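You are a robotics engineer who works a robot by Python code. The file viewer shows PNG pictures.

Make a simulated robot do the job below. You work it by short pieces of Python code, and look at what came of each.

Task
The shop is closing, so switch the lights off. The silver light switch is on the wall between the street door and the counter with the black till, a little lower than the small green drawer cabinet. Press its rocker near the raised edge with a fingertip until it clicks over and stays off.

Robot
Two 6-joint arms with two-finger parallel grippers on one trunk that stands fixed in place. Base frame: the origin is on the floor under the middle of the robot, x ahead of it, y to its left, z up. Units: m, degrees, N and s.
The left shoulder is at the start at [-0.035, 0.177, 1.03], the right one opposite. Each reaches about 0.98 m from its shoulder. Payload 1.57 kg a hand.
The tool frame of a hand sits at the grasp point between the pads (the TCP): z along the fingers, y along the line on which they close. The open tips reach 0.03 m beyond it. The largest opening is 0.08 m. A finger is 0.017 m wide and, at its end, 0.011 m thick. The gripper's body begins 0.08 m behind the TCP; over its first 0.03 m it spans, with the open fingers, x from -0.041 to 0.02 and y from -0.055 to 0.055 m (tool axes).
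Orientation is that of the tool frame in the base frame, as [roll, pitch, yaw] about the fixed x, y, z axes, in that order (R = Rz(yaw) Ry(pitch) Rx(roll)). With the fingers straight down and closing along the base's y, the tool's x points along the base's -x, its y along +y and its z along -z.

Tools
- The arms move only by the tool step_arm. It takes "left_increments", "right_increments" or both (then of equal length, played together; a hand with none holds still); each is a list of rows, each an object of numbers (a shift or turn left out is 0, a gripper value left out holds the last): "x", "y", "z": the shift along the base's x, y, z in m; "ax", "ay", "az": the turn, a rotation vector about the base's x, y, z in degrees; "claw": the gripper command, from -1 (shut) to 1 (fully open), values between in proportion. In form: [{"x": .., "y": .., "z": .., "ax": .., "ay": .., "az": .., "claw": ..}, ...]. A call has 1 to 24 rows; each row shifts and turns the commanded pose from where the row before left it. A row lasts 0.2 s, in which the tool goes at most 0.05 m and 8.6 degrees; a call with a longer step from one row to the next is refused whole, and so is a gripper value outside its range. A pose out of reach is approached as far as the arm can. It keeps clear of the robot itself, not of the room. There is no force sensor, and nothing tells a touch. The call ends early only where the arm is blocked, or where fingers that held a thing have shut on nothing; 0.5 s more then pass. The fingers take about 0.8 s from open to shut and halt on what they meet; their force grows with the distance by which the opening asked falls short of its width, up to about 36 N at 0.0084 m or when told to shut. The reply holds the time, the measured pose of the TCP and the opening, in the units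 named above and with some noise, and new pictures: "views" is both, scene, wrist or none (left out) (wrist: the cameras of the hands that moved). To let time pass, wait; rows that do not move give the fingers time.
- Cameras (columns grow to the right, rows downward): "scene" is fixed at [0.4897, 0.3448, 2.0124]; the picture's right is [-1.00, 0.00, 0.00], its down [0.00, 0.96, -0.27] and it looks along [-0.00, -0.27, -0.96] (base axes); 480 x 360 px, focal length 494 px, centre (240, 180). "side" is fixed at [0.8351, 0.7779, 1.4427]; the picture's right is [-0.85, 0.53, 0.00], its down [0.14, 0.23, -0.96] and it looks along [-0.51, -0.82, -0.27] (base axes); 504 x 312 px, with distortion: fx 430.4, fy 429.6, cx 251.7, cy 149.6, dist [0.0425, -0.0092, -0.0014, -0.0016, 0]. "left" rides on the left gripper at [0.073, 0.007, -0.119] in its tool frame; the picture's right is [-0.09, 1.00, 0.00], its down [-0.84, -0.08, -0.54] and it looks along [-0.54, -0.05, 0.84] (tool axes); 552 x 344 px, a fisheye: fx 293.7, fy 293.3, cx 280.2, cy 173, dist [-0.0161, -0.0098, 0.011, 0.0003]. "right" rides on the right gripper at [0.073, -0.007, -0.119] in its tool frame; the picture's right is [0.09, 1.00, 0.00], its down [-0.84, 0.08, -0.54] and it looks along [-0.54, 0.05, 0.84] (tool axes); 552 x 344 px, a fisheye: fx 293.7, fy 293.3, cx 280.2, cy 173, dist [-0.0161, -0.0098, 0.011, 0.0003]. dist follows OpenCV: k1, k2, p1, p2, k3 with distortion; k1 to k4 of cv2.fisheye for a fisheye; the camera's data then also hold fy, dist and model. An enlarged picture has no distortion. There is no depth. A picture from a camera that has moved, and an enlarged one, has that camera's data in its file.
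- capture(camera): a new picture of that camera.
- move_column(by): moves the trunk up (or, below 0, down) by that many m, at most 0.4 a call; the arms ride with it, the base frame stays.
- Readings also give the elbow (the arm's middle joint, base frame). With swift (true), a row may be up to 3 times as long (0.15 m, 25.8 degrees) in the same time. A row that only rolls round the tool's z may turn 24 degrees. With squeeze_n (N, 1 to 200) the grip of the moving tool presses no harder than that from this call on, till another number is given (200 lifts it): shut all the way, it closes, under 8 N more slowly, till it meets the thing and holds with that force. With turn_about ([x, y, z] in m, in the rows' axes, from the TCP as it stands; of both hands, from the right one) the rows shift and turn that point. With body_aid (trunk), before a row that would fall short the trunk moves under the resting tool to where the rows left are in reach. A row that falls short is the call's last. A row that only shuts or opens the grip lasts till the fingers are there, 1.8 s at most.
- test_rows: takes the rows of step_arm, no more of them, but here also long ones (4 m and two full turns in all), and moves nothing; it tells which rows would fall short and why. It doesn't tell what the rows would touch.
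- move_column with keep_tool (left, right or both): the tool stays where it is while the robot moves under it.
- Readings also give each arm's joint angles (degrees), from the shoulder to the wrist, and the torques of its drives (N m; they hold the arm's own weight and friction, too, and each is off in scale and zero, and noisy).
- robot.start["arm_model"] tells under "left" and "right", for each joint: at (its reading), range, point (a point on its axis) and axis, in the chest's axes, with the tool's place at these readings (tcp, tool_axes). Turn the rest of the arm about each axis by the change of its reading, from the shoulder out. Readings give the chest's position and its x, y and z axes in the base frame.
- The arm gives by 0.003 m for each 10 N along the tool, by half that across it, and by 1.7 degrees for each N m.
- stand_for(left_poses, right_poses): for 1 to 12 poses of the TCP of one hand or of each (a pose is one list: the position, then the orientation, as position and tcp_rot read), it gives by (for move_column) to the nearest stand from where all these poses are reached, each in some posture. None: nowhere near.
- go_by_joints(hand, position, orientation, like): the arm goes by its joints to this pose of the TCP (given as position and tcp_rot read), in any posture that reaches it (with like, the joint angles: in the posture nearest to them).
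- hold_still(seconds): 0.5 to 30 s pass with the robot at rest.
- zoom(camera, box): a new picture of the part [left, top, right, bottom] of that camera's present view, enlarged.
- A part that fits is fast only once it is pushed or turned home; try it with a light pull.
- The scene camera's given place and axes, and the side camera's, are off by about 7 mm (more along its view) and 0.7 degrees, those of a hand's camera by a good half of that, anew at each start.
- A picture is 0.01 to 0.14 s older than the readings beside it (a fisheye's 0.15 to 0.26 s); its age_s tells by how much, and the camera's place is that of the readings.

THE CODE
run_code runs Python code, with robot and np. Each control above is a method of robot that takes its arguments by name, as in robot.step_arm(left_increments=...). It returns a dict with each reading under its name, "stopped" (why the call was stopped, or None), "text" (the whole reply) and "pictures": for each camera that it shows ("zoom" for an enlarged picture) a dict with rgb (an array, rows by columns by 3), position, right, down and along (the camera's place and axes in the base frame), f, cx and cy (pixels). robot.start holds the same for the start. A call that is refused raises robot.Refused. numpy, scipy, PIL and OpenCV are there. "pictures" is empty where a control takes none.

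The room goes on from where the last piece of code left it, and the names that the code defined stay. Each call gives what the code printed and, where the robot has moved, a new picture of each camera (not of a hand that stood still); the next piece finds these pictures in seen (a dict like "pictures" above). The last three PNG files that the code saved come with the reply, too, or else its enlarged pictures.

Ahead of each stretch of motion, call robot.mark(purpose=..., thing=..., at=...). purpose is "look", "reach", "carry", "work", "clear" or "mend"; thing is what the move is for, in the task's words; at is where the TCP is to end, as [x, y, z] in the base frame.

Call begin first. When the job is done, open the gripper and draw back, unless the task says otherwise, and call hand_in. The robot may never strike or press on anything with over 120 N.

Request:
begin()

```text
The code runs in /workdir/runs/start0.
time_s: 0.0
left_position: [0.2883, 0.298, 1.348]
left_tcp_rot: [180.0, 0.0, 180.0]
left_grip_width: 0.0797
left_joint angles: [24.5, -4.8, 0.0, 44.2, 2.4, 84.7, -24.6]
left_joint torques: [0.46, -7.75, 0.19, -7.23, -0.12, 0.13, 0.01]
left_elbow: [-0.0245, 0.1666, 1.3732]
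right_position: [0.287, -0.0033, 1.3809]
right_tcp_rot: [180.0, -0.1, -179.9]
right_grip_width: 0.0801
right_joint angles: [-33.6, 5.2, 0.0, 35.2, -3.2, 85.1, 33.7]
right_joint torques: [-0.04, -11.19, 0.03, -9.75, -0.03, -0.01, -0.02]
right_elbow: [0.0254, -0.1587, 1.3676]
trunk travel left (down, up): [-0.309, 0.019]
chest position: [-0.0646, -0.0006, 1.0338]
chest axes: [[0.9948, 0.0004, -0.1016], [-0.0004, 1.0, 0.0], [0.1016, 0.0, 0.9948]]
at 0 s; pictures: scene, right, left, side
```

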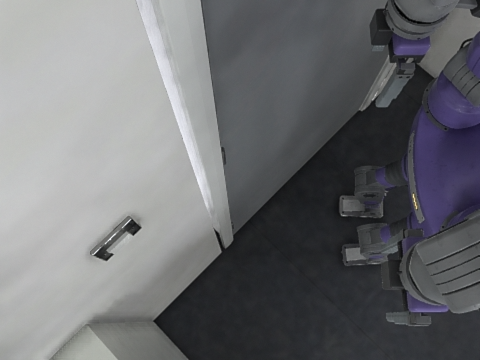

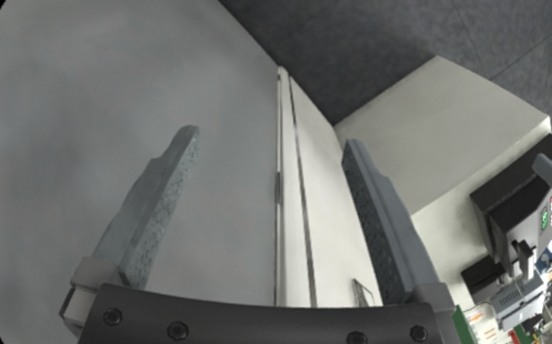

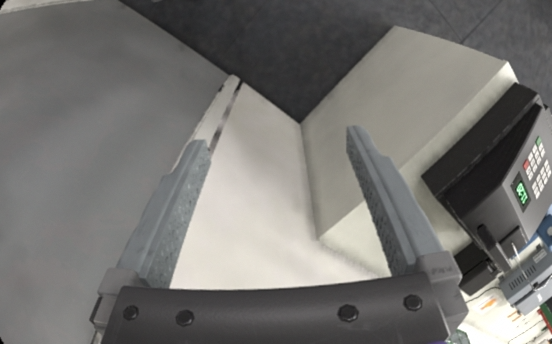

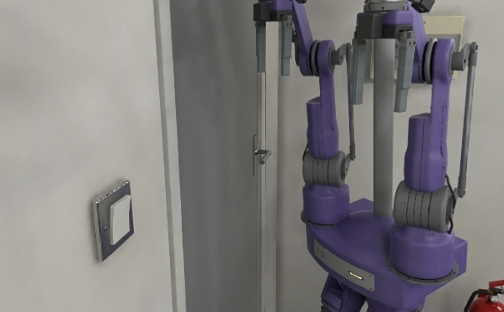

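```python
from PIL import Image
import json
print(robot.start.keys())
print(robot.start["arm_model"])
for k,v in robot.start['pictures'].items():
    print(k,{a:b for a,b in v.items() if a!='rgb'})
z1=robot.zoom(camera='scene',box=[75,200,155,280])['pictures']['zoom']
z2=robot.zoom(camera='side',box=[65,170,165,270])['pictures']['zoom']
for z in (z1,z2): print({a:b for a,b in z.items() if a!='rgb'}, z['rgb'].shape)
Image.fromarray(z1['rgb']).save('z1.png');Image.fromarray(z2['rgb']).save('z2.png')
```

```text
dict_keys(['stopped', 'text', 'time_s', 'left_position', 'left_tcp_rot', 'left_grip_width', 'left_joint angles', 'left_joint torques', 'left_elbow', 'right_position', 'right_tcp_rot', 'right_grip_width', 'right_joint angles', 'right_joint torques', 'right_elbow', 'trunk travel left (down, up)', 'chest position', 'chest axes', 'pictures', 'arm_model'])
{'left': {'at': [24.54, -4.83, 0.0, 44.21, 2.43, 84.69, -24.63], 'range': [[-129.0, 129.0], [-52.0, 84.0], [0.0, 0.0], [28.0, 167.0], [-164.0, 164.0], [-115.0, 115.0], [-172.0, 172.0]], 'point': [[0.03, 0.1766, -0.1619], [0.03, 0.1766, 0.0], [0.0221, 0.173, 0.1026], [0.0037, 0.1646, 0.342], [0.2047, 0.2563, 0.5691], [0.2956, 0.2978, 0.5691], [0.3022, 0.2978, 0.5044]], 'axis': [[0.0, 0.0, 1.0], [0.0, 0.0, 0.0], [0.0, 0.0, 0.0], [0.0, 0.0, 0.0], [-0.9097, -0.4153, 0.0], [-0.415, 0.9088, -0.0423], [-0.1016, -0.0001, 0.9948]], 'slides': [False, False, False, False, False, False, False], 'tcp': [0.318, 0.2979, 0.3502], 'tool_axes': [[-0.9948, -0.0004, -0.1016], [-0.0004, 1.0, 0.0], [0.1016, 0.0001, -0.9948]]}, 'right': {'at': [-33.59, 5.21, 0.0, 35.19, -3.23, 85.14, 33.7], 'range': [[-129.0, 129.0], [-52.0, 84.0], [0.0, 0.0], [28.0, 167.0], [-164.0, 164.0], [-115.0, 115.0], [-172.0, 172.0]], 'point': [[0.03, -0.1766, -0.1619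], [0.03, -0.1766, 0.0], [0.0378, -0.1714, 0.1025], [0.056, -0.1593, 0.3418], [0.2081, -0.0583, 0.6007], [0.2914, -0.003, 0.6007], [0.298, -0.003, 0.536]], 'axis': [[0.0, 0.0, -1.0], [0.0, 0.0, 0.0], [0.0, 0.0, 0.0], [0.0, 0.0, 0.0], [0.833, 0.5532, 0.0], [-0.5523, 0.8317, -0.0564], [0.1016, 0.0, -0.9948]], 'slides': [False, False, False, False, False, False, False], 'tcp': [0.3137, -0.003, 0.3818], 'tool_axes': [[-0.9948, -0.0005, -0.1016], [-0.0005, 1.0, 0.0], [0.1016, 0.0, -0.9948]]}}
scene {'position': array([0.4897, 0.3448, 2.0124]), 'right': array([-1.    ,  0.0027,  0.    ]), 'down': array([ 0.0026,  0.9626, -0.2709]), 'along': array([-7.000e-04, -2.709e-01, -9.626e-01]), 'f': 494.5, 'cx': 240.0, 'cy': 180.0, 'age_s': 0.12}
right {'position': array([ 0.2121, -0.0089,  1.5015]), 'right': array([-0.0929,  0.9957,  0.0012]), 'down': array([0.8374, 0.0774, 0.5412]), 'along': array([ 0.5387,  0.0513, -0.8409]), 'f': 293.7, 'cx': 280.2, 'cy': 173.0, 'fy': 293.3, 'dist': array([-0.0161, -0.0098,  0.011 ,  0.0003]), 'model': 'fisheye', 'age_s': 0.224}
left {'position': array([0.2147, 0.3048, 1.468 ]), 'right': array([ 9.150e-02,  9.958e-01, -4.000e-04]), 'down': array([ 0.8364, -0.0766,  0.5426]), 'along': array([ 0.5404, -0.05  , -0.8399]), 'f': 293.7, 'cx': 280.2, 'cy': 173.0, 'fy': 293.3, 'dist': array([-0.0161, -0.0098,  0.011 ,  0.0003]), 'model': 'fisheye', 'age_s': 0.19}
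side {'position': array([0.8351, 0.7779, 1.4427]), 'right': array([-0.8472,  0.5313,  0.    ]), 'down': array([ 0.1412,  0.2251, -0.9641]), 'along': array([-0.5122, -0.8167, -0.2657]), 'f': 430.4, 'cx': 251.7, 'cy': 149.6, 'fy': 429.6, 'dist': array([ 0.0425, -0.0092, -0.0014, -0.0016,  0.    ]), 'model': 'radial', 'age_s': 0.107}
{'position': array([0.4897, 0.3448, 2.0124]), 'right': array([-1.    ,  0.0027,  0.    ]), 'down': array([ 0.0026,  0.9626, -0.2709]), 'along': array([-7.000e-04, -2.709e-01, -9.626e-01]), 'f': 2225.5, 'cx': 802.5, 'cy': -90.0, 'age_s': 0.12} (360, 480, 3)
{'position': array([0.8351, 0.7779, 1.4427]), 'right': array([-0.8472,  0.5313,  0.    ]), 'down': array([ 0.1412,  0.2251, -0.9641]), 'along': array([-0.5122, -0.8167, -0.2657]), 'f': 1348.9, 'cx': 676.8, 'cy': -63.9, 'age_s': 0.107} (313, 504, 3)
at 0 s; pictures: z1.png, z2.png
```

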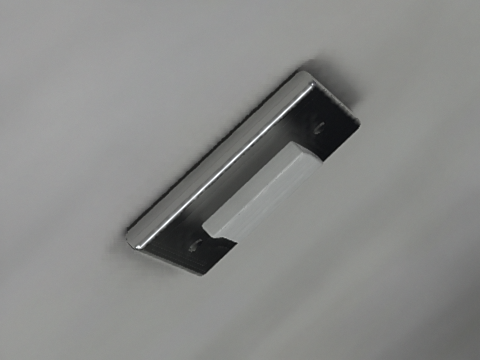

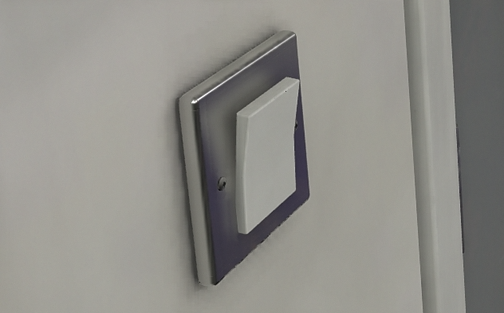

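```python
z1=robot.zoom(camera='scene',box=[80,209,160,269])['pictures']['zoom']
z2=robot.zoom(camera='side',box=[75,190,165,248])['pictures']['zoom']
z3=robot.zoom(camera='side',box=[45,175,185,267])['pictures']['zoom']
for z in (z1,z2,z3): print({a:b for a,b in z.items() if a!='rgb'}, z['rgb'].shape)
for n,z in (('z1',z1),('z2',z2),('z3',z3)):
    im=Image.fromarray(z['rgb']); im.resize((im.width*2,im.height*2),Image.BICUBIC).save(n+'.png')
```

```text
{'position': array([0.4897, 0.3448, 2.0124]), 'right': array([-1.    ,  0.0027,  0.    ]), 'down': array([ 0.0026,  0.9626, -0.2709]), 'along': array([-7.000e-04, -2.709e-01, -9.626e-01]), 'f': 2967.3, 'cx': 960.0, 'cy': -174.0, 'age_s': 0.12} (360, 480, 3)
{'position': array([0.8351, 0.7779, 1.4427]), 'right': array([-0.8472,  0.5313,  0.    ]), 'down': array([ 0.1412,  0.2251, -0.9641]), 'along': array([-0.5122, -0.8167, -0.2657]), 'f': 2319.0, 'cx': 956.1, 'cy': -216.9, 'age_s': 0.107} (313, 504, 3)
{'position': array([0.8351, 0.7779, 1.4427]), 'right': array([-0.8472,  0.5313,  0.    ]), 'down': array([ 0.1412,  0.2251, -0.9641]), 'along': array([-0.5122, -0.8167, -0.2657]), 'f': 1464.9, 'cx': 712.8, 'cy': -86.4, 'age_s': 0.107} (313, 504, 3)
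at 0 s; pictures: z1.png, z2.png, z3.png
```

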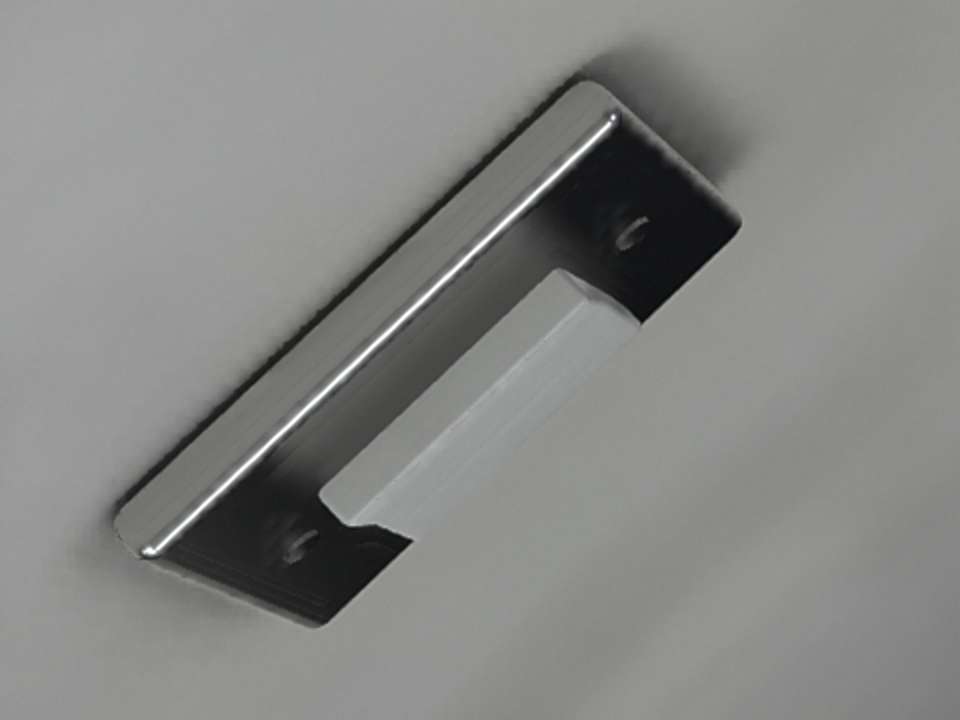

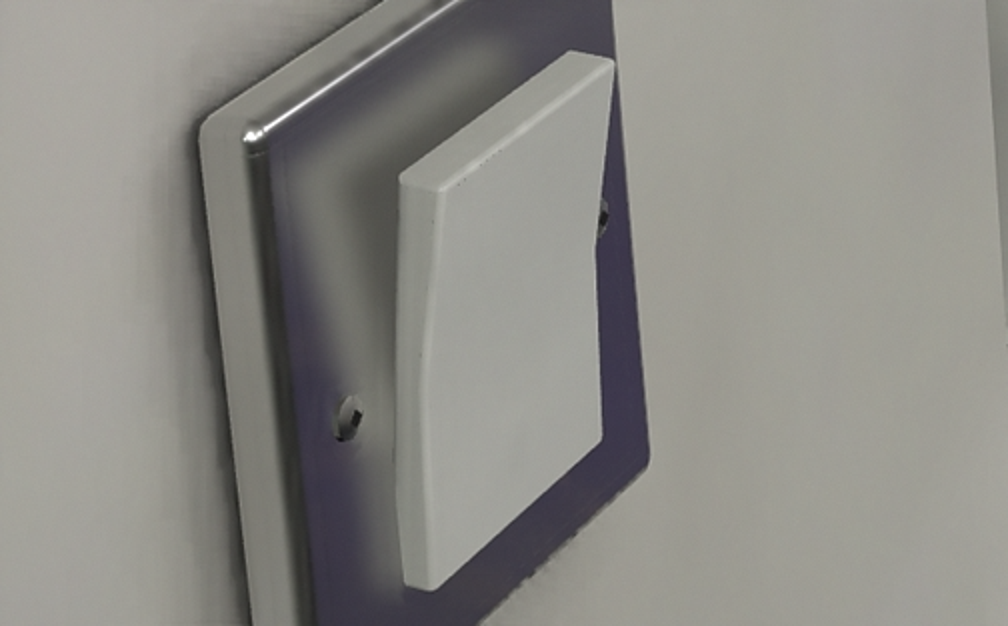

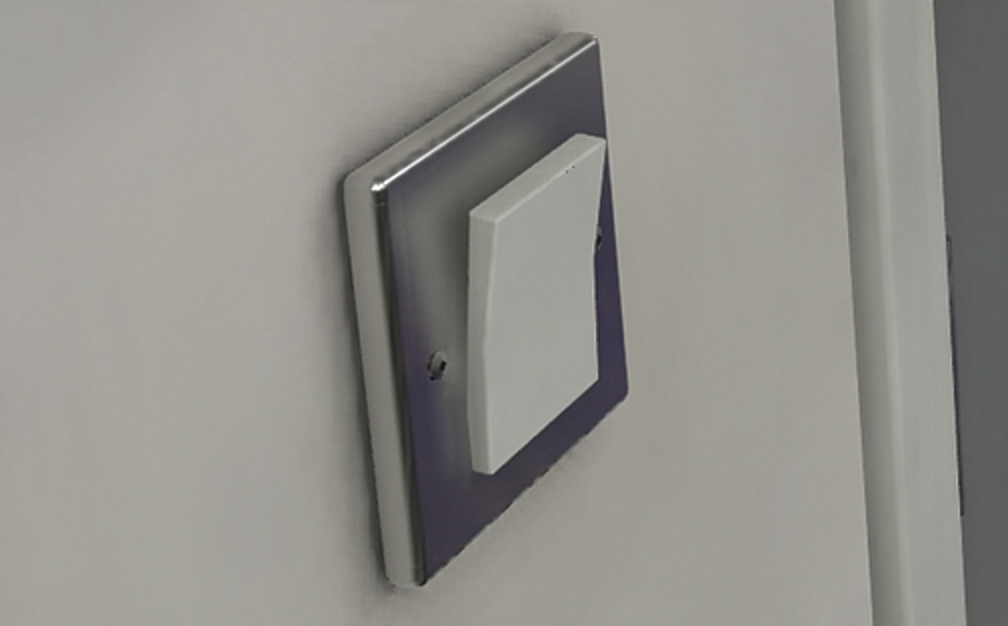

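```python
np.set_printoptions(precision=4,suppress=True)
def ray(c,u,v,s=2):
    u=(u+.5)/s-.5; v=(v+.5)/s-.5
    d=np.array(c['right'])*(u-c['cx'])/c['f']+np.array(c['down'])*(v-c['cy'])/c.get('fy',c['f'])+np.array(c['along'])
    return np.array(c['position']),d/np.linalg.norm(d)
def tri(rs):
    A=sum(np.eye(3)-np.outer(d,d) for p,d in rs); b=sum((np.eye(3)-np.outer(d,d))@p for p,d in rs)
    X=np.linalg.solve(A,b)
    return X,[np.linalg.norm(np.cross(X-p,d)) for p,d in rs]
pts={'pTN':((150,555),(381,188)),'pTF':((618,118),(598,40)),'pBN':((322,628),(424,586)),'pBF':((742,222),(628,396)),'sN':((300,546),(437,366)),'sF':((632,234),(597,240)),'rTN':((350,526),(493,221)),'rTF':((590,295),(605,140)),'rbN':((319,495),(470,211)),'rbF':((560,267),(579,133))}
P={}
for k,(a,b) in pts.items():
    P[k],e=tri([ray(z1,*a),ray(z3,*b)]); print(k,P[k],np.round(e,4))
for a,b in (('pTN','pTF'),('pBN','pBF'),('sN','sF'),('rTN','rTF')):
    d=P[a]-P[b]; print(a,b,np.linalg.norm(d),np.degrees(np.arctan2(d[1],d[0])))
# wall-floor line
sc=robot.start['pictures']['scene']
for uv in ((155,321),(220,253),(233,237),(359,111),(190,359)):
    p,d=ray(sc,*uv,s=1); print(uv,p-d*p[2]/d[2])
for n in ('left','right','scene'):
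    im=Image.fromarray(robot.start['pictures'][n]['rgb']); im.resize((im.width*2,im.height*2),Image.BICUBIC).save(n+'.png')
```

```text
pTN [0.726  0.2458 1.2318] [0.0045 0.0045]
pTF [0.6676 0.1877 1.2326] [0.0045 0.0045]
pBN [0.7252 0.2458 1.1489] [0.0049 0.0049]
pBF [0.667  0.1866 1.1491] [0.0045 0.0045]
sN [0.7176 0.2394 1.1909] [0.0047 0.0047]
sF [0.6737 0.196  1.1912] [0.0043 0.0043]
rTN [0.7042 0.24   1.2181] [0.0052 0.0052]
rTF [0.6734 0.209  1.2182] [0.0048 0.0048]
rbN [0.7079 0.2362 1.2197] [0.0048 0.0048]
rbF [0.6776 0.2053 1.2193] [0.0049 0.0049]
pTN pTF 0.08240511580866224 44.8941094757219
pBN pBF 0.08305279096342742 45.488637219661214
sN sF 0.06173435723388832 44.649503746603564
rTN rTF 0.04367830418249675 45.181999818962225
(155, 321) [0.8224 0.3508 0.    ]
(220, 253) [0.5702 0.0861 0.    ]
(233, 237) [0.5176 0.0209 0.    ]
(359, 111) [-0.0363 -0.5356  0.    ]
(190, 359) [0.682  0.4914 0.    ]
at 0 s; pictures: left.png, right.png, scene.png
```

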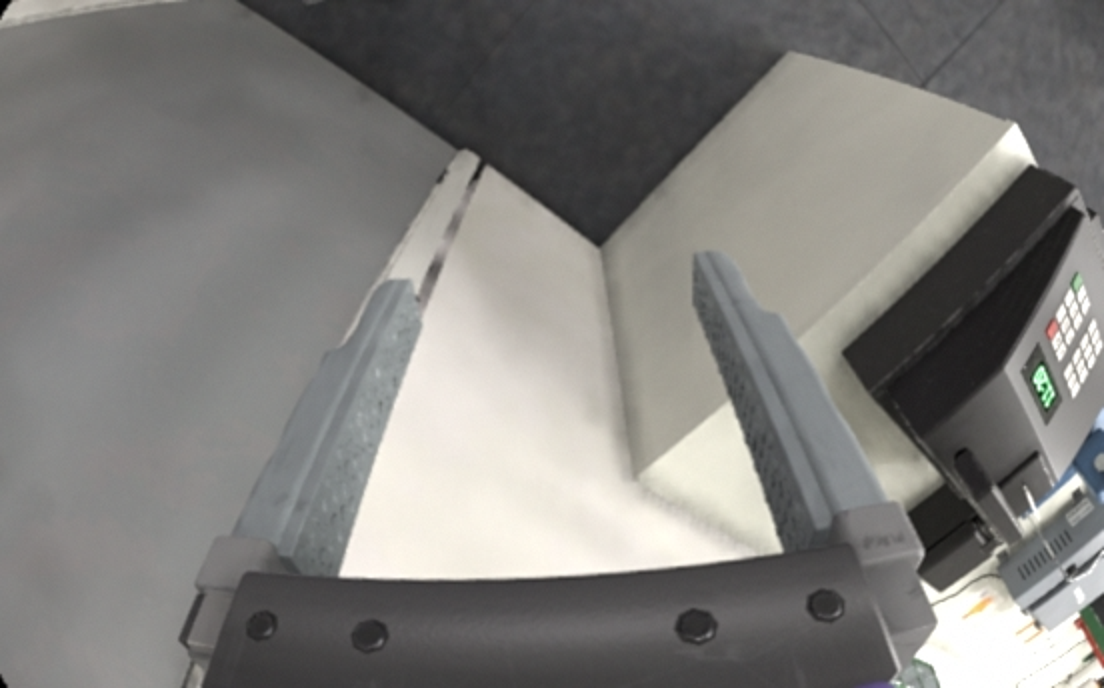

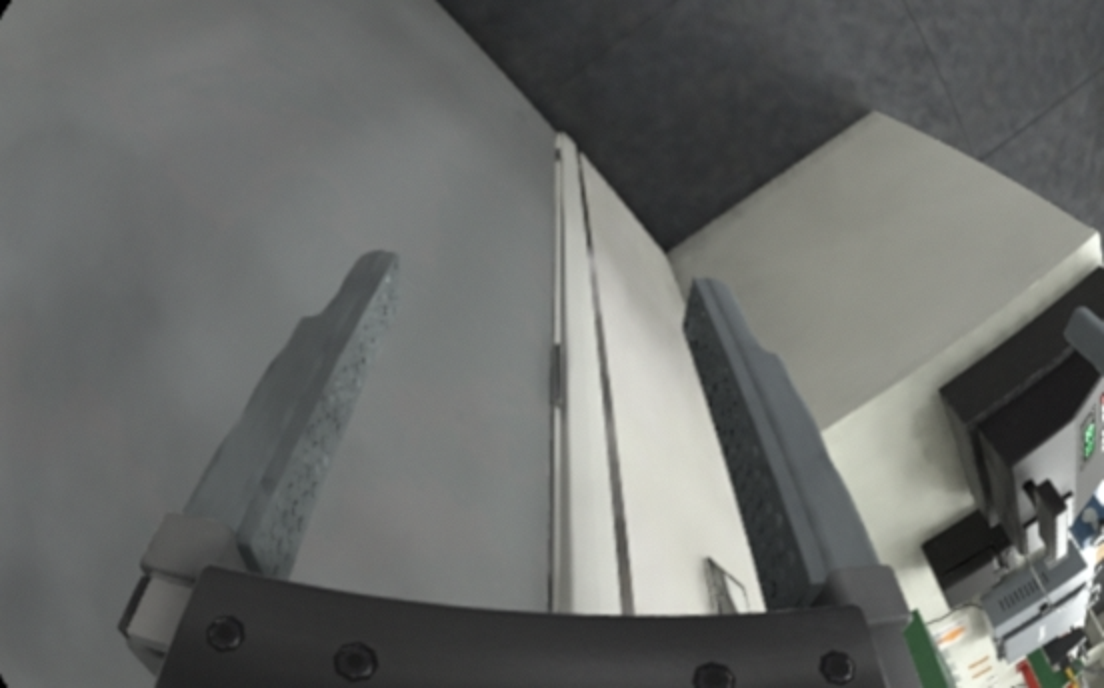

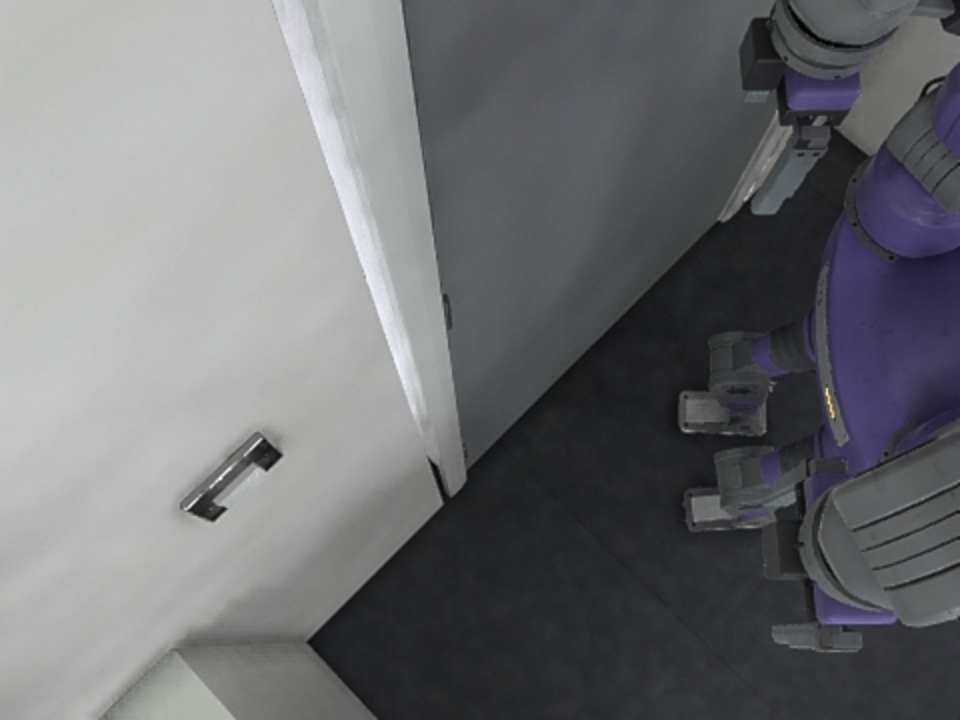

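```python
from scipy.spatial.transform import Rotation as Ro
d=np.array([1,-1,0])/2**.5; w=np.array([1,1,0])/2**.5; up=np.array([0,0,1.])
R1=np.column_stack([-up,w,d]); print(np.linalg.det(R1),Ro.from_matrix(R1).as_euler('xyz',degrees=True))
p0=np.array(robot.start['left_position']); R0=Ro.from_euler('xyz',robot.start['left_tcp_rot'],degrees=True).as_matrix()
edge=(P['rTN']+P['rTF'])/2
p1=edge-0.011*up-d*(0.03+0.07)
rv=Ro.from_matrix(R1@R0.T).as_rotvec(degrees=True); print(p1,rv,np.linalg.norm(rv))
wt=np.array([.25,.55,.85]+[1]*10+[.85,.55,.25]); wt/=wt.sum()
cum=np.cumsum(wt)
rows=[dict(zip(('x','y','z','ax','ay','az','claw'),map(float,[*((p1-p0)*a),*(rv*a),max(-1,1-2*c/0.6)]))) for a,c in zip(wt,cum)]
print(np.linalg.norm(rv)*wt.max())
print(robot.test_rows(left_increments=rows+[dict(x=float(d[0]*.085),y=float(d[1]*.085))])['text'])
```

```text
0.9999999999999999 [45. 90.  0.]
[0.6181 0.2952 1.2071] [-35.1763 -84.9232 -35.1763] 98.42105811814942
7.400079557755595
every row is in reach
at 0 s; pictures: scene, side
```

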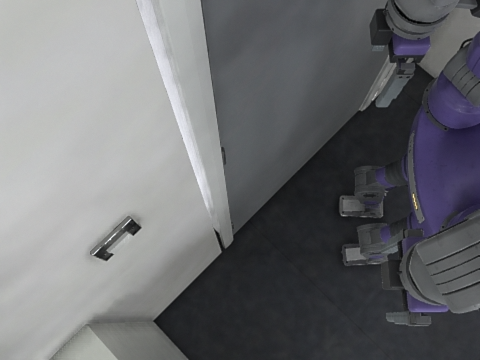

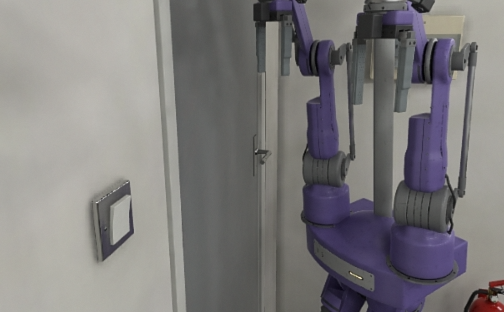

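```python
robot.mark(purpose='reach',thing='light switch rocker',at=p1.tolist())
r=robot.step_arm(left_increments=rows,views='both'); print(r['text'])
za=robot.zoom(camera='scene',box=[75,190,235,310])['pictures']['zoom']
zb=robot.zoom(camera='side',box=[70,160,250,272])['pictures']['zoom']
zc=robot.zoom(camera='left',box=[190,10,390,160])['pictures']['zoom']
for n,z in (('za',za),('zb',zb),('zc',zc)):
    print({a:b for a,b in z.items() if a!='rgb'}, z['rgb'].shape)
    im=Image.fromarray(z['rgb']); im.resize((im.width*2,im.height*2),Image.BICUBIC).save(n+'.png')
```

```text
time_s: 3.6
left_position: [0.6182, 0.2947, 1.2079]
left_tcp_rot: [-33.8, 89.7, -78.7]
left_grip_width: 0.0
left_joint angles: [30.0, 24.8, 0.0, 105.5, 94.5, 75.2, -95.1]
left_joint torques: [0.87, -18.91, 0.31, -9.11, 0.89, 0.16, -0.01]
left_elbow: [0.1182, 0.2469, 1.3271]
right_position: [0.2873, -0.0031, 1.3809]
right_tcp_rot: [180.0, -0.1, -179.9]
right_grip_width: 0.0801
right_joint angles: [-33.6, 5.2, 0.0, 35.2, -3.2, 85.1, 33.7]
right_joint torques: [-0.09, -10.47, 0.15, -9.89, 0.02, 0.07, 0.02]
right_elbow: [0.0254, -0.1587, 1.3676]
left joints allow a turn about the tool's z of: [70.0, -260.0]
trunk travel left (down, up): [-0.309, 0.019]
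chest position: [-0.0644, -0.0005, 1.0338]
chest axes: [[0.9948, 0.0, -0.1018], [0.0, 1.0, -0.0001], [0.1018, 0.0001, 0.9948]]
{'position': array([0.4897, 0.3448, 2.0124]), 'right': array([-1.    ,  0.0027,  0.    ]), 'down': array([ 0.0026,  0.9626, -0.2709]), 'along': array([-0.0007, -0.2709, -0.9626]), 'f': 1483.6, 'cx': 495.0, 'cy': -30.0, 'age_s': 0.099} (360, 480, 3)
{'position': array([0.8351, 0.7779, 1.4427]), 'right': array([-0.8472,  0.5313,  0.    ]), 'down': array([ 0.1412,  0.2251, -0.9641]), 'along': array([-0.5122, -0.8167, -0.2657]), 'f': 1201.7, 'cx': 505.6, 'cy': -29.1, 'age_s': 0.119} (313, 504, 3)
{'position': array([0.5381, 0.3839, 1.1343]), 'right': array([0.7033, 0.7053, 0.0889]), 'down': array([-0.4396,  0.3333,  0.834 ]), 'along': array([ 0.5586, -0.6257,  0.5445]), 'f': 683.7, 'cx': 245.9, 'cy': 518.4, 'age_s': 0.202} (552, 552, 3)
at 4 s; pictures: scene, left, side, za.png, zb.png, zc.png
```

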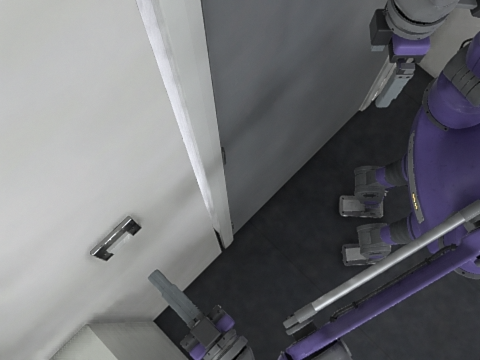

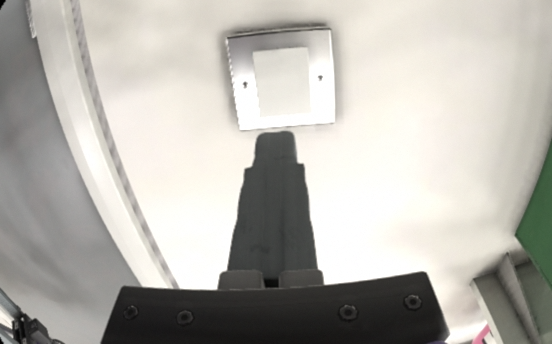

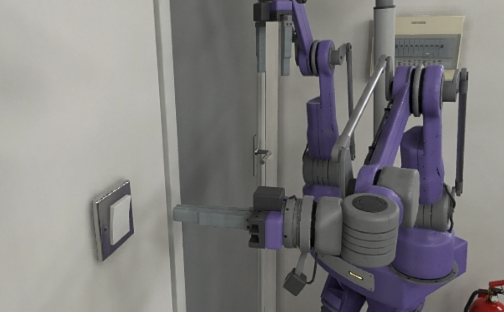

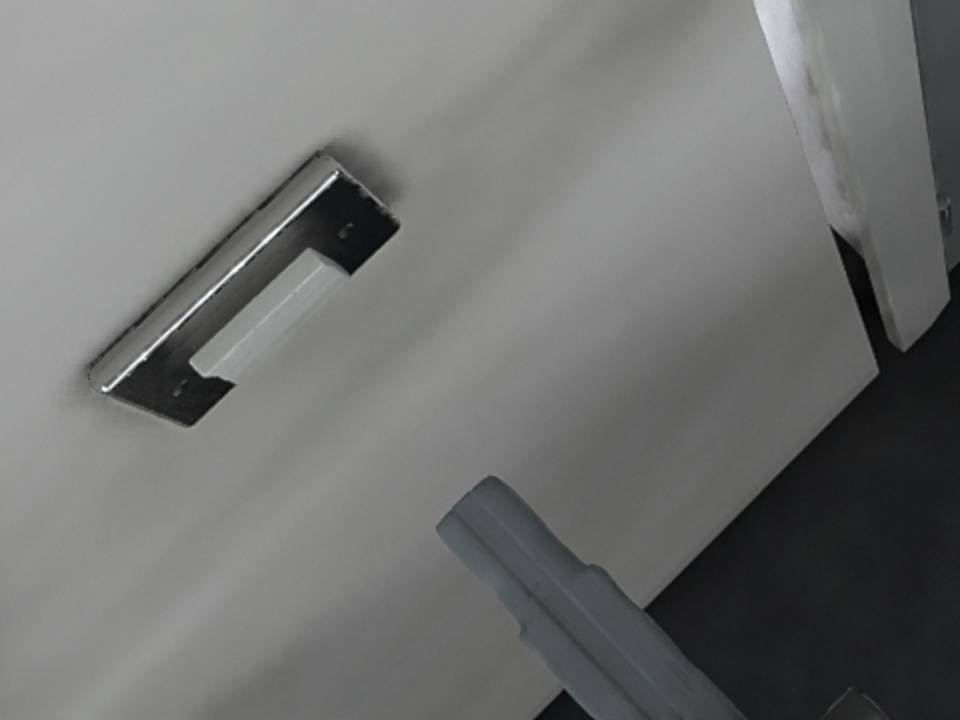

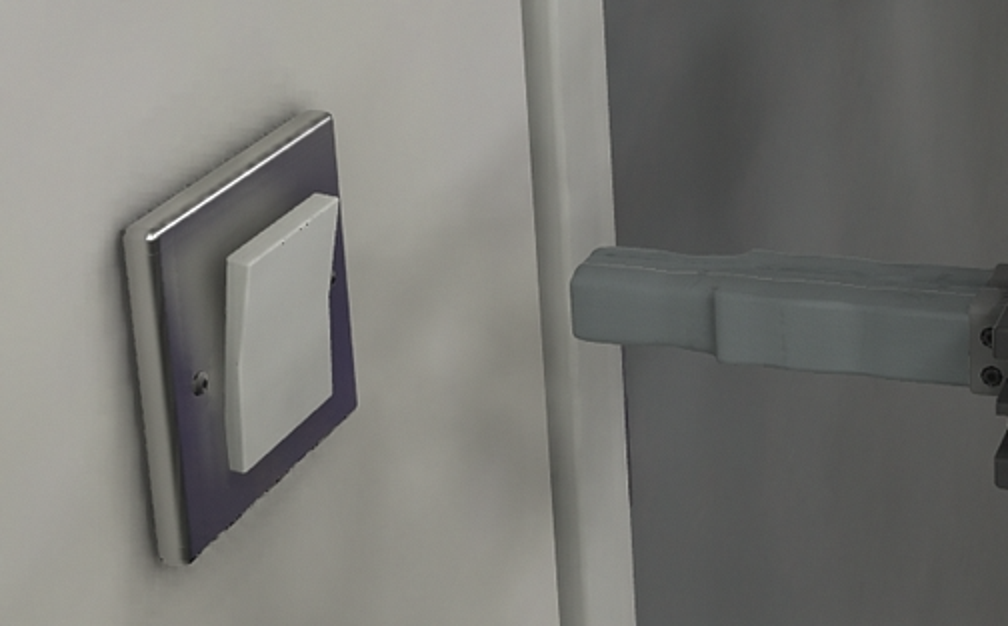

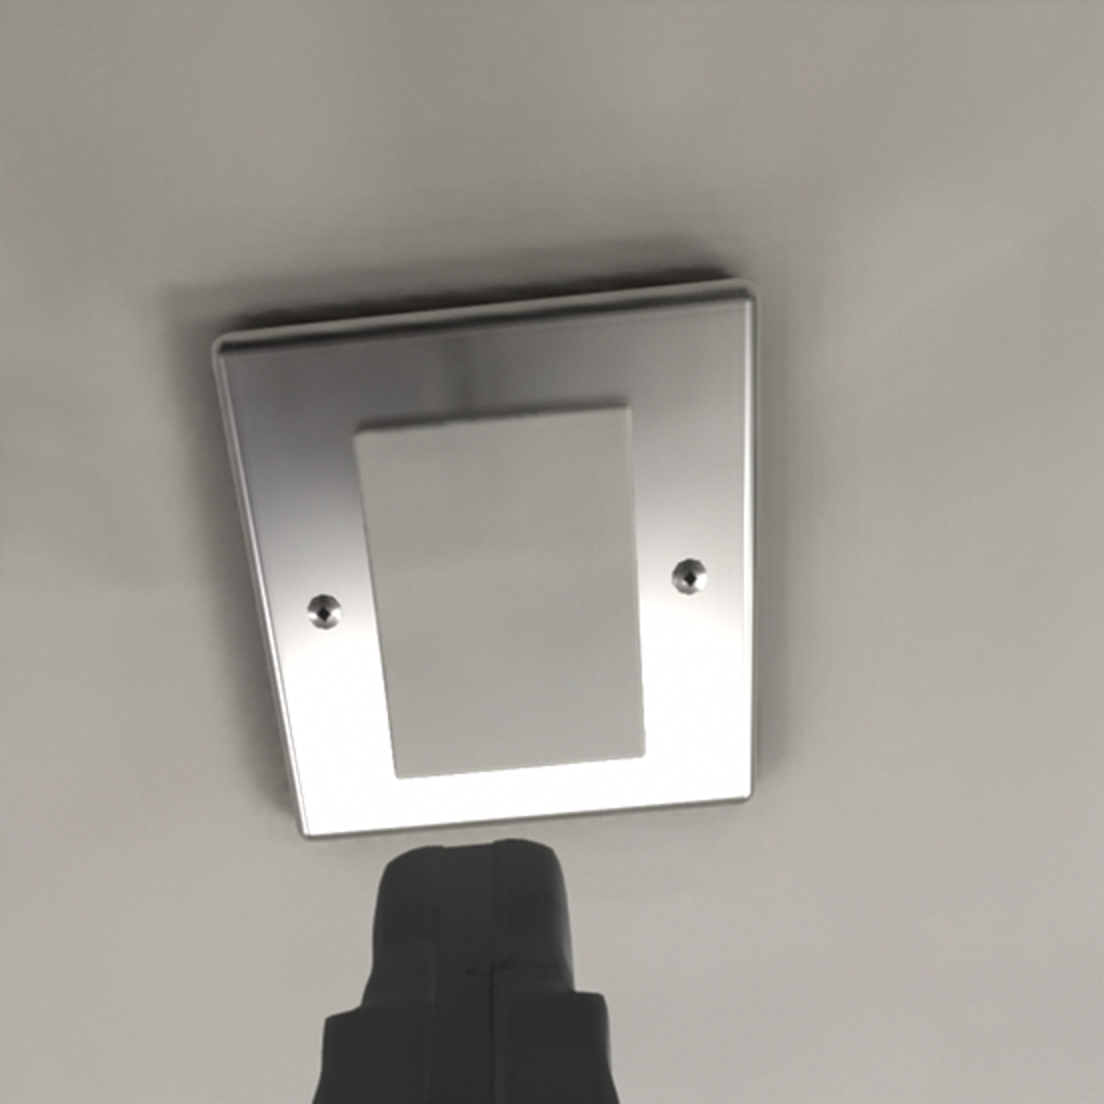

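```python
def pose(r): return np.array(r['left_position']),Ro.from_euler('xyz',r['left_tcp_rot'],degrees=True).as_matrix()
pc,Rc=pose(r); tip=pc+Rc[:,2]*.03
B=np.array([w,d,up])
print('tip',B@tip)
for a,b in (((437,527),(574,272)),((492,475),(603,247)),((463,500),(587,259))):
    X,e=tri([ray(za,*a),ray(zb,*b)]); print('tip seen',B@(X-tip),e)
hc={'pTN':(750,797),'pTF':(304,834),'pBN':(748,299),'pBF':(221,351),'sN':(689,577),'sF':(324,612),'rTN':(645,756),'rTF':(397,778)}
for k,uv in hc.items():
    a,b=pts[k]
    X1,e1=tri([ray(z1,*a),ray(zc,*uv)]);X2,e2=tri([ray(z3,*b),ray(zc,*uv)])
    print(k,B@(P[k]-tip),B@(X1-tip),round(e1[0],4),B@(X2-tip),round(e2[0],4))
# small bundle adjustment with camera priors
from scipy.optimize import least_squares
names=list(pts)
obs=[]
for k in names:
    obs+= [(0,k,ray(z1,*pts[k][0])),(1,k,ray(z3,*pts[k][1]))]
    if k in hc: obs.append((2,k,ray(zc,*hc[k])))
names+=['rBN','rBF']
obs+=[(1,'rBN',ray(z3,492,474)),(2,'rBN',ray(zc,629,408)),(1,'rBF',ray(z3,598,378)),(2,'rBF',ray(zc,356,435))]
P['rBN']=P['rTN']-.055*up;P['rBF']=P['rTF']-.055*up
known=[(0,tip+.008*up,ray(za,463,500)),(1,tip+.008*up,ray(zb,587,259)),(1,tip-.008*up+.010*w,ray(zb,575,337)),(2,tip-.008*up,ray(zc,470,842))]
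def res(x):
    C=x[:18].reshape(3,6); Q=dict(zip(names,x[18:].reshape(-1,3))); o=[]
    for i,s in enumerate((1,1,.55)): o+=list(C[i,:3]/(.005*s))+list(C[i,3:]/np.radians(.5*s))
    for i,k,(p,dd) in obs: o+=list(np.cross(Q[k]-p-C[i,:3],Ro.from_rotvec(C[i,3:]).apply(dd))/.0006)
    for i,X,(p,dd) in known: o+=list(np.cross(X-p-C[i,:3],Ro.from_rotvec(C[i,3:]).apply(dd))/.0008)
    return np.array(o)
s=least_squares(res,np.r_[np.zeros(18),np.concatenate([P[k] for k in names])])
C=s.x[:18].reshape(3,6); Q=dict(zip(names,s.x[18:].reshape(-1,3))); print(s.cost,C)
for k in names: print(k,B@(Q[k]-tip))
```

```text
tip [0.6456 0.2587 1.208 ]
tip seen [ 0.0042 -0.0041  0.0083] [np.float64(0.004164327454424377), np.float64(0.004164327454424234)]
tip seen [-0.0151 -0.0038  0.0067] [np.float64(0.004483090261403142), np.float64(0.004483090261403242)]
tip seen [-0.0053 -0.0035  0.0076] [np.float64(0.0042895331152178725), np.float64(0.004289533115217875)]
pTN [0.0416 0.0808 0.0238] [0.0413 0.0755 0.026 ] 0.0021 [0.0454 0.0823 0.0278] 0.0017
pTF [-0.0408  0.0806  0.0245] [-0.0395  0.0762  0.0267] 0.0032 [-0.0365  0.0822  0.028 ] 0.0014
pBN [ 0.041   0.0802 -0.0592] [ 0.0399  0.0734 -0.052 ] 0.0018 [ 0.0447  0.0823 -0.0534] 0.0028
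pBF [-0.042   0.0809 -0.0589] [-0.0398  0.0755 -0.052 ] 0.0041 [-0.0355  0.0812 -0.0529] 0.002
sN [ 0.0311  0.0794 -0.0172] [ 0.0308  0.0737 -0.0134] 0.0021 [ 0.0348  0.0814 -0.0128] 0.0019
sF [-0.0306  0.079  -0.0168] [-0.0293  0.0742 -0.0129] 0.0031 [-0.0261  0.0802 -0.0126] 0.0017
rTN [0.0221 0.0695 0.0101] [0.0219 0.0638 0.0121] 0.0023 [0.0258 0.072  0.0141] 0.0017
rTF [-0.0216  0.0697  0.0101] [-0.0203  0.0647  0.0128] 0.0033 [-0.0168  0.0712  0.0141] 0.0015
8.088501682812334 [[ 0.0033 -0.0005  0.0002  0.0002 -0.0087  0.0009]
 [-0.0009 -0.0016 -0.0037 -0.0042 -0.0059 -0.0003]
 [ 0.      0.0028 -0.0041  0.003   0.0027  0.0007]]
pTN [0.0468 0.0836 0.0255]
pTF [-0.0357  0.0837  0.0256]
pBN [ 0.0463  0.0834 -0.0562]
pBF [-0.0357  0.084  -0.0562]
sN [ 0.0363  0.0826 -0.0153]
sF [-0.0252  0.0823 -0.0152]
rTN [0.0272 0.0726 0.0115]
rTF [-0.0161  0.0727  0.0116]
rbN [0.0271 0.0778 0.0132]
rbF [-0.0159  0.0783  0.0126]
rBN [ 0.0268  0.0792 -0.0427]
rBF [-0.0159  0.0793 -0.0426]
at 4 s; pictures: none, as the robot has not moved
```

```python
dep=np.array([.008,.015,.017,.014,.009,.006,.004,.003,.0025,.0015]); print(dep.sum())
lat=np.array([.15,.3,.3,.2,.05,0,0,0,0,0])
off=.0055*w-.001*up
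rows=[dict(zip('xyz',map(float,d*a+off*b))) for a,b in zip(dep,lat)]
goal=pc+d*dep.sum()+off
robot.mark(purpose='work',thing='light switch rocker',at=goal.tolist())
r2=robot.step_arm(left_increments=rows); print(r2['text'])
p2,R2=pose(r2); print(B@(p2-pc))
za2=robot.zoom(camera='scene',box=[80,209,160,269])['pictures']['zoom']
zb2=robot.zoom(camera='side',box=[45,175,185,267])['pictures']['zoom']
for n,z in (('za',za2),('zb',zb2)):
    im=Image.fromarray(z['rgb']); im.resize((im.width*2,im.height*2),Image.BICUBIC).save(n+'.png')
```

```text
0.08
time_s: 5.8
left_position: [0.6746, 0.2453, 1.2071]
left_tcp_rot: [-72.7, 89.8, -117.8]
left_grip_width: 0.0
left_joint angles: [22.8, 29.5, 0.0, 102.1, 94.4, 67.9, -95.6]
left_joint torques: [-2.62, -18.8, 0.29, -10.29, 1.05, -0.08, 0.01]
left_elbow: [0.1497, 0.243, 1.3117]
right_position: [0.2853, -0.0008, 1.3812]
right_tcp_rot: [180.0, 0.0, -179.9]
right_grip_width: 0.0801
right_joint angles: [-33.6, 5.2, 0.0, 35.2, -3.2, 85.1, 33.7]
right_joint torques: [-0.28, -10.56, 0.41, -10.17, -0.05, -0.04, 0.01]
right_elbow: [0.0254, -0.1587, 1.3676]
left joints allow a turn about the tool's z of: [70.0, -260.0]
trunk travel left (down, up): [-0.309, 0.019]
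chest position: [-0.0656, 0.0015, 1.0331]
chest axes: [[0.9949, 0.0, -0.1008], [-0.0001, 1.0, -0.0007], [0.1008, 0.0007, 0.9949]]
[ 0.0049  0.0748 -0.0008]
at 6 s; pictures: scene, left, side, za.png, zb.png
```

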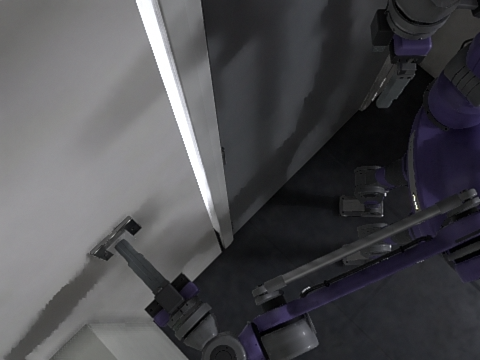

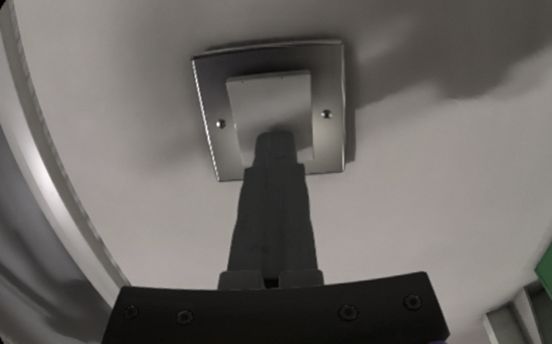

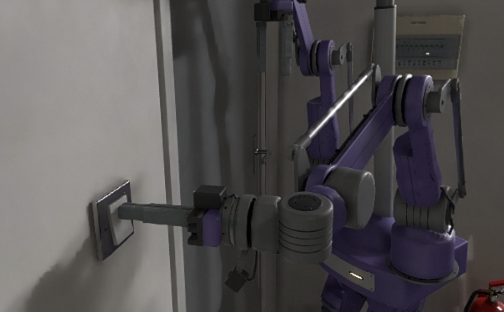

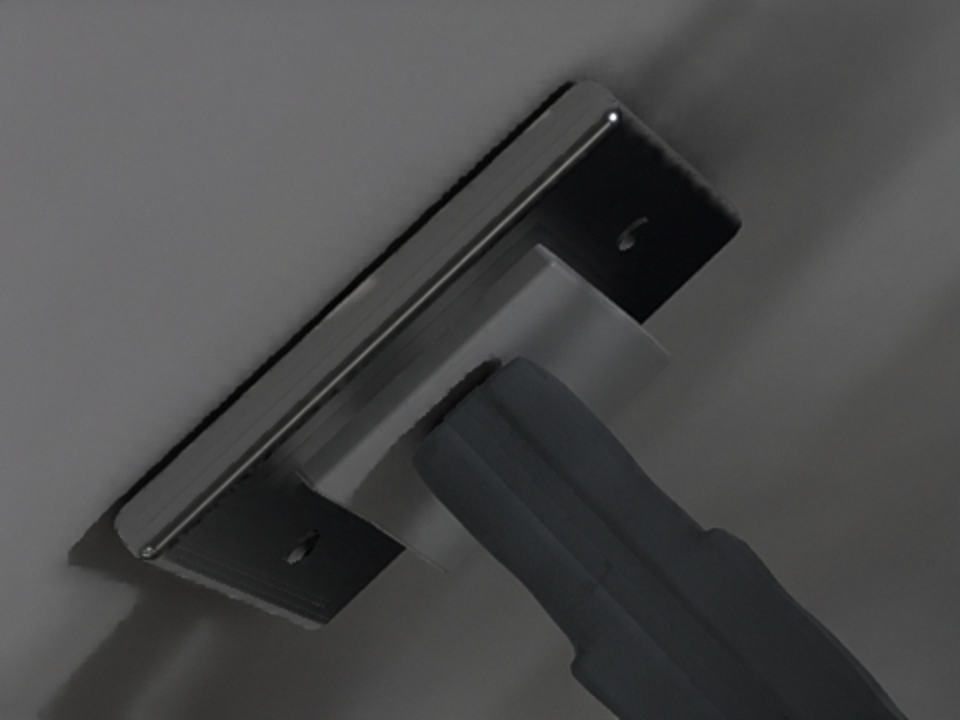

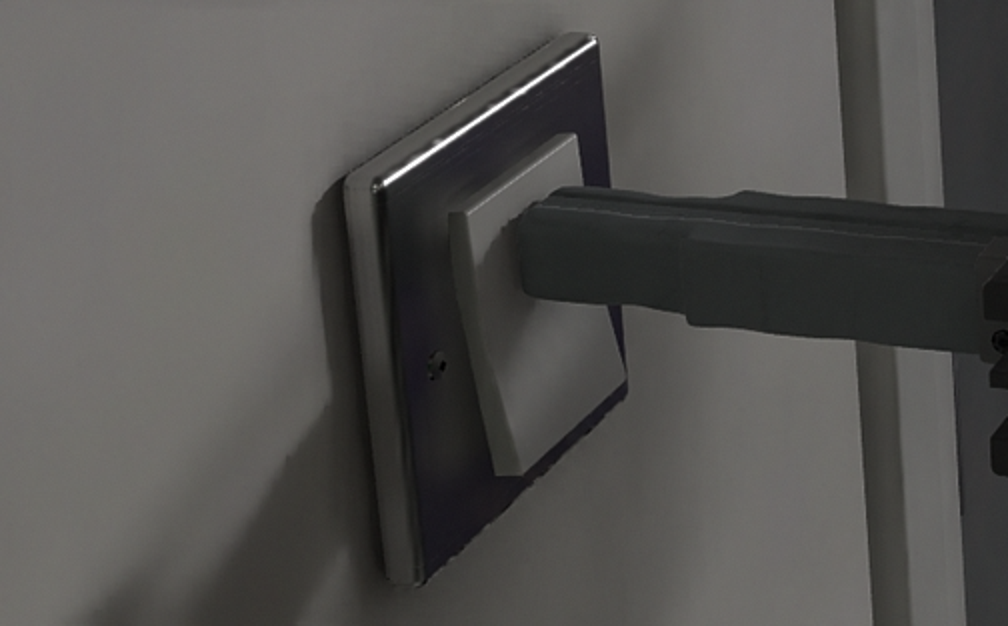

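```python
dep=[.01,.02,.028,.03,.028,.018,.008]; cl=[-1,-1,-.4,.3,1,1,1]
rows=[dict(x=float(-d[0]*a),y=float(-d[1]*a),claw=c) for a,c in zip(dep,cl)]
robot.mark(purpose='clear',thing='light switch rocker',at=(goal-d*sum(dep)).tolist())
r3=robot.step_arm(left_increments=rows); print(r3['text'])
zb3=robot.zoom(camera='side',box=[45,175,185,267])['pictures']['zoom']
Image.fromarray(zb3['rgb']).save('end.png')
```

```text
time_s: 7.6
left_position: [0.577, 0.3426, 1.2061]
left_tcp_rot: [-75.9, 89.8, -120.7]
left_grip_width: 0.0796
left_joint angles: [36.4, 23.5, 0.0, 107.0, 94.2, 81.3, -94.5]
left_joint torques: [0.87, -17.3, 0.15, -8.93, 0.86, 0.26, -0.01]
left_elbow: [0.1072, 0.2587, 1.3306]
right_position: [0.2864, -0.0025, 1.3808]
right_tcp_rot: [180.0, -0.1, -179.9]
right_grip_width: 0.0801
right_joint angles: [-33.6, 5.2, 0.0, 35.2, -3.2, 85.1, 33.7]
right_joint torques: [-0.34, -10.74, 0.43, -10.05, -0.1, -0.03, 0.0]
right_elbow: [0.0254, -0.1587, 1.3676]
left joints allow a turn about the tool's z of: [70.0, -260.0]
trunk travel left (down, up): [-0.309, 0.019]
chest position: [-0.064, 0.0007, 1.0322]
chest axes: [[0.9948, 0.0, -0.1015], [0.0, 1.0, -0.0001], [0.1015, 0.0001, 0.9948]]
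at 8 s; pictures: scene, left, side, end.png
```

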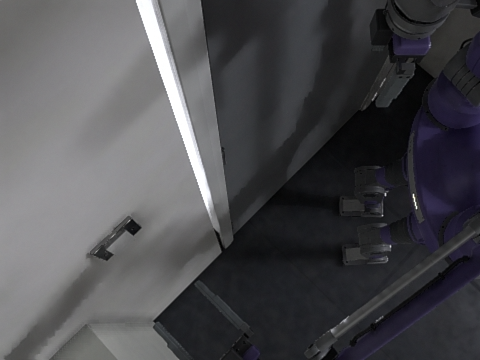

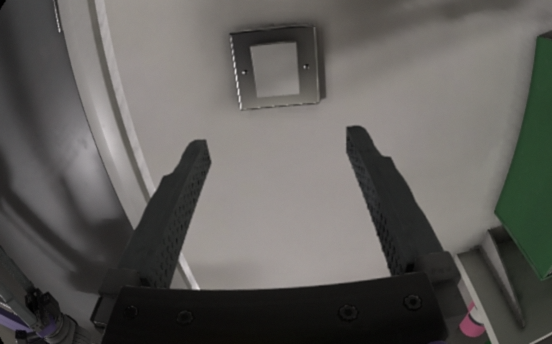

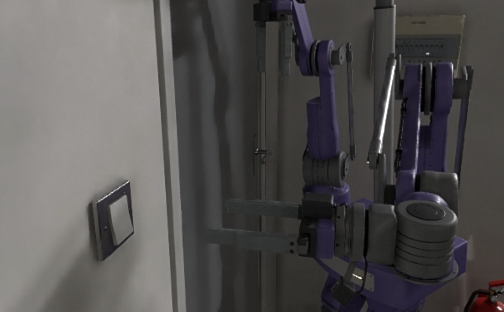

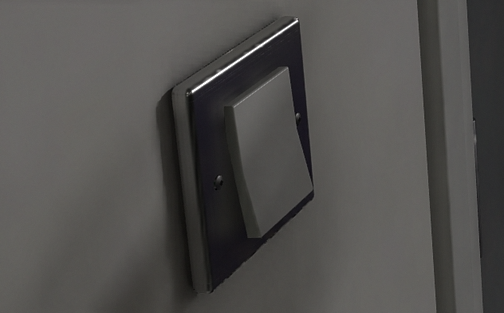

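Request:
hand_in()

```text
Handed in.
```

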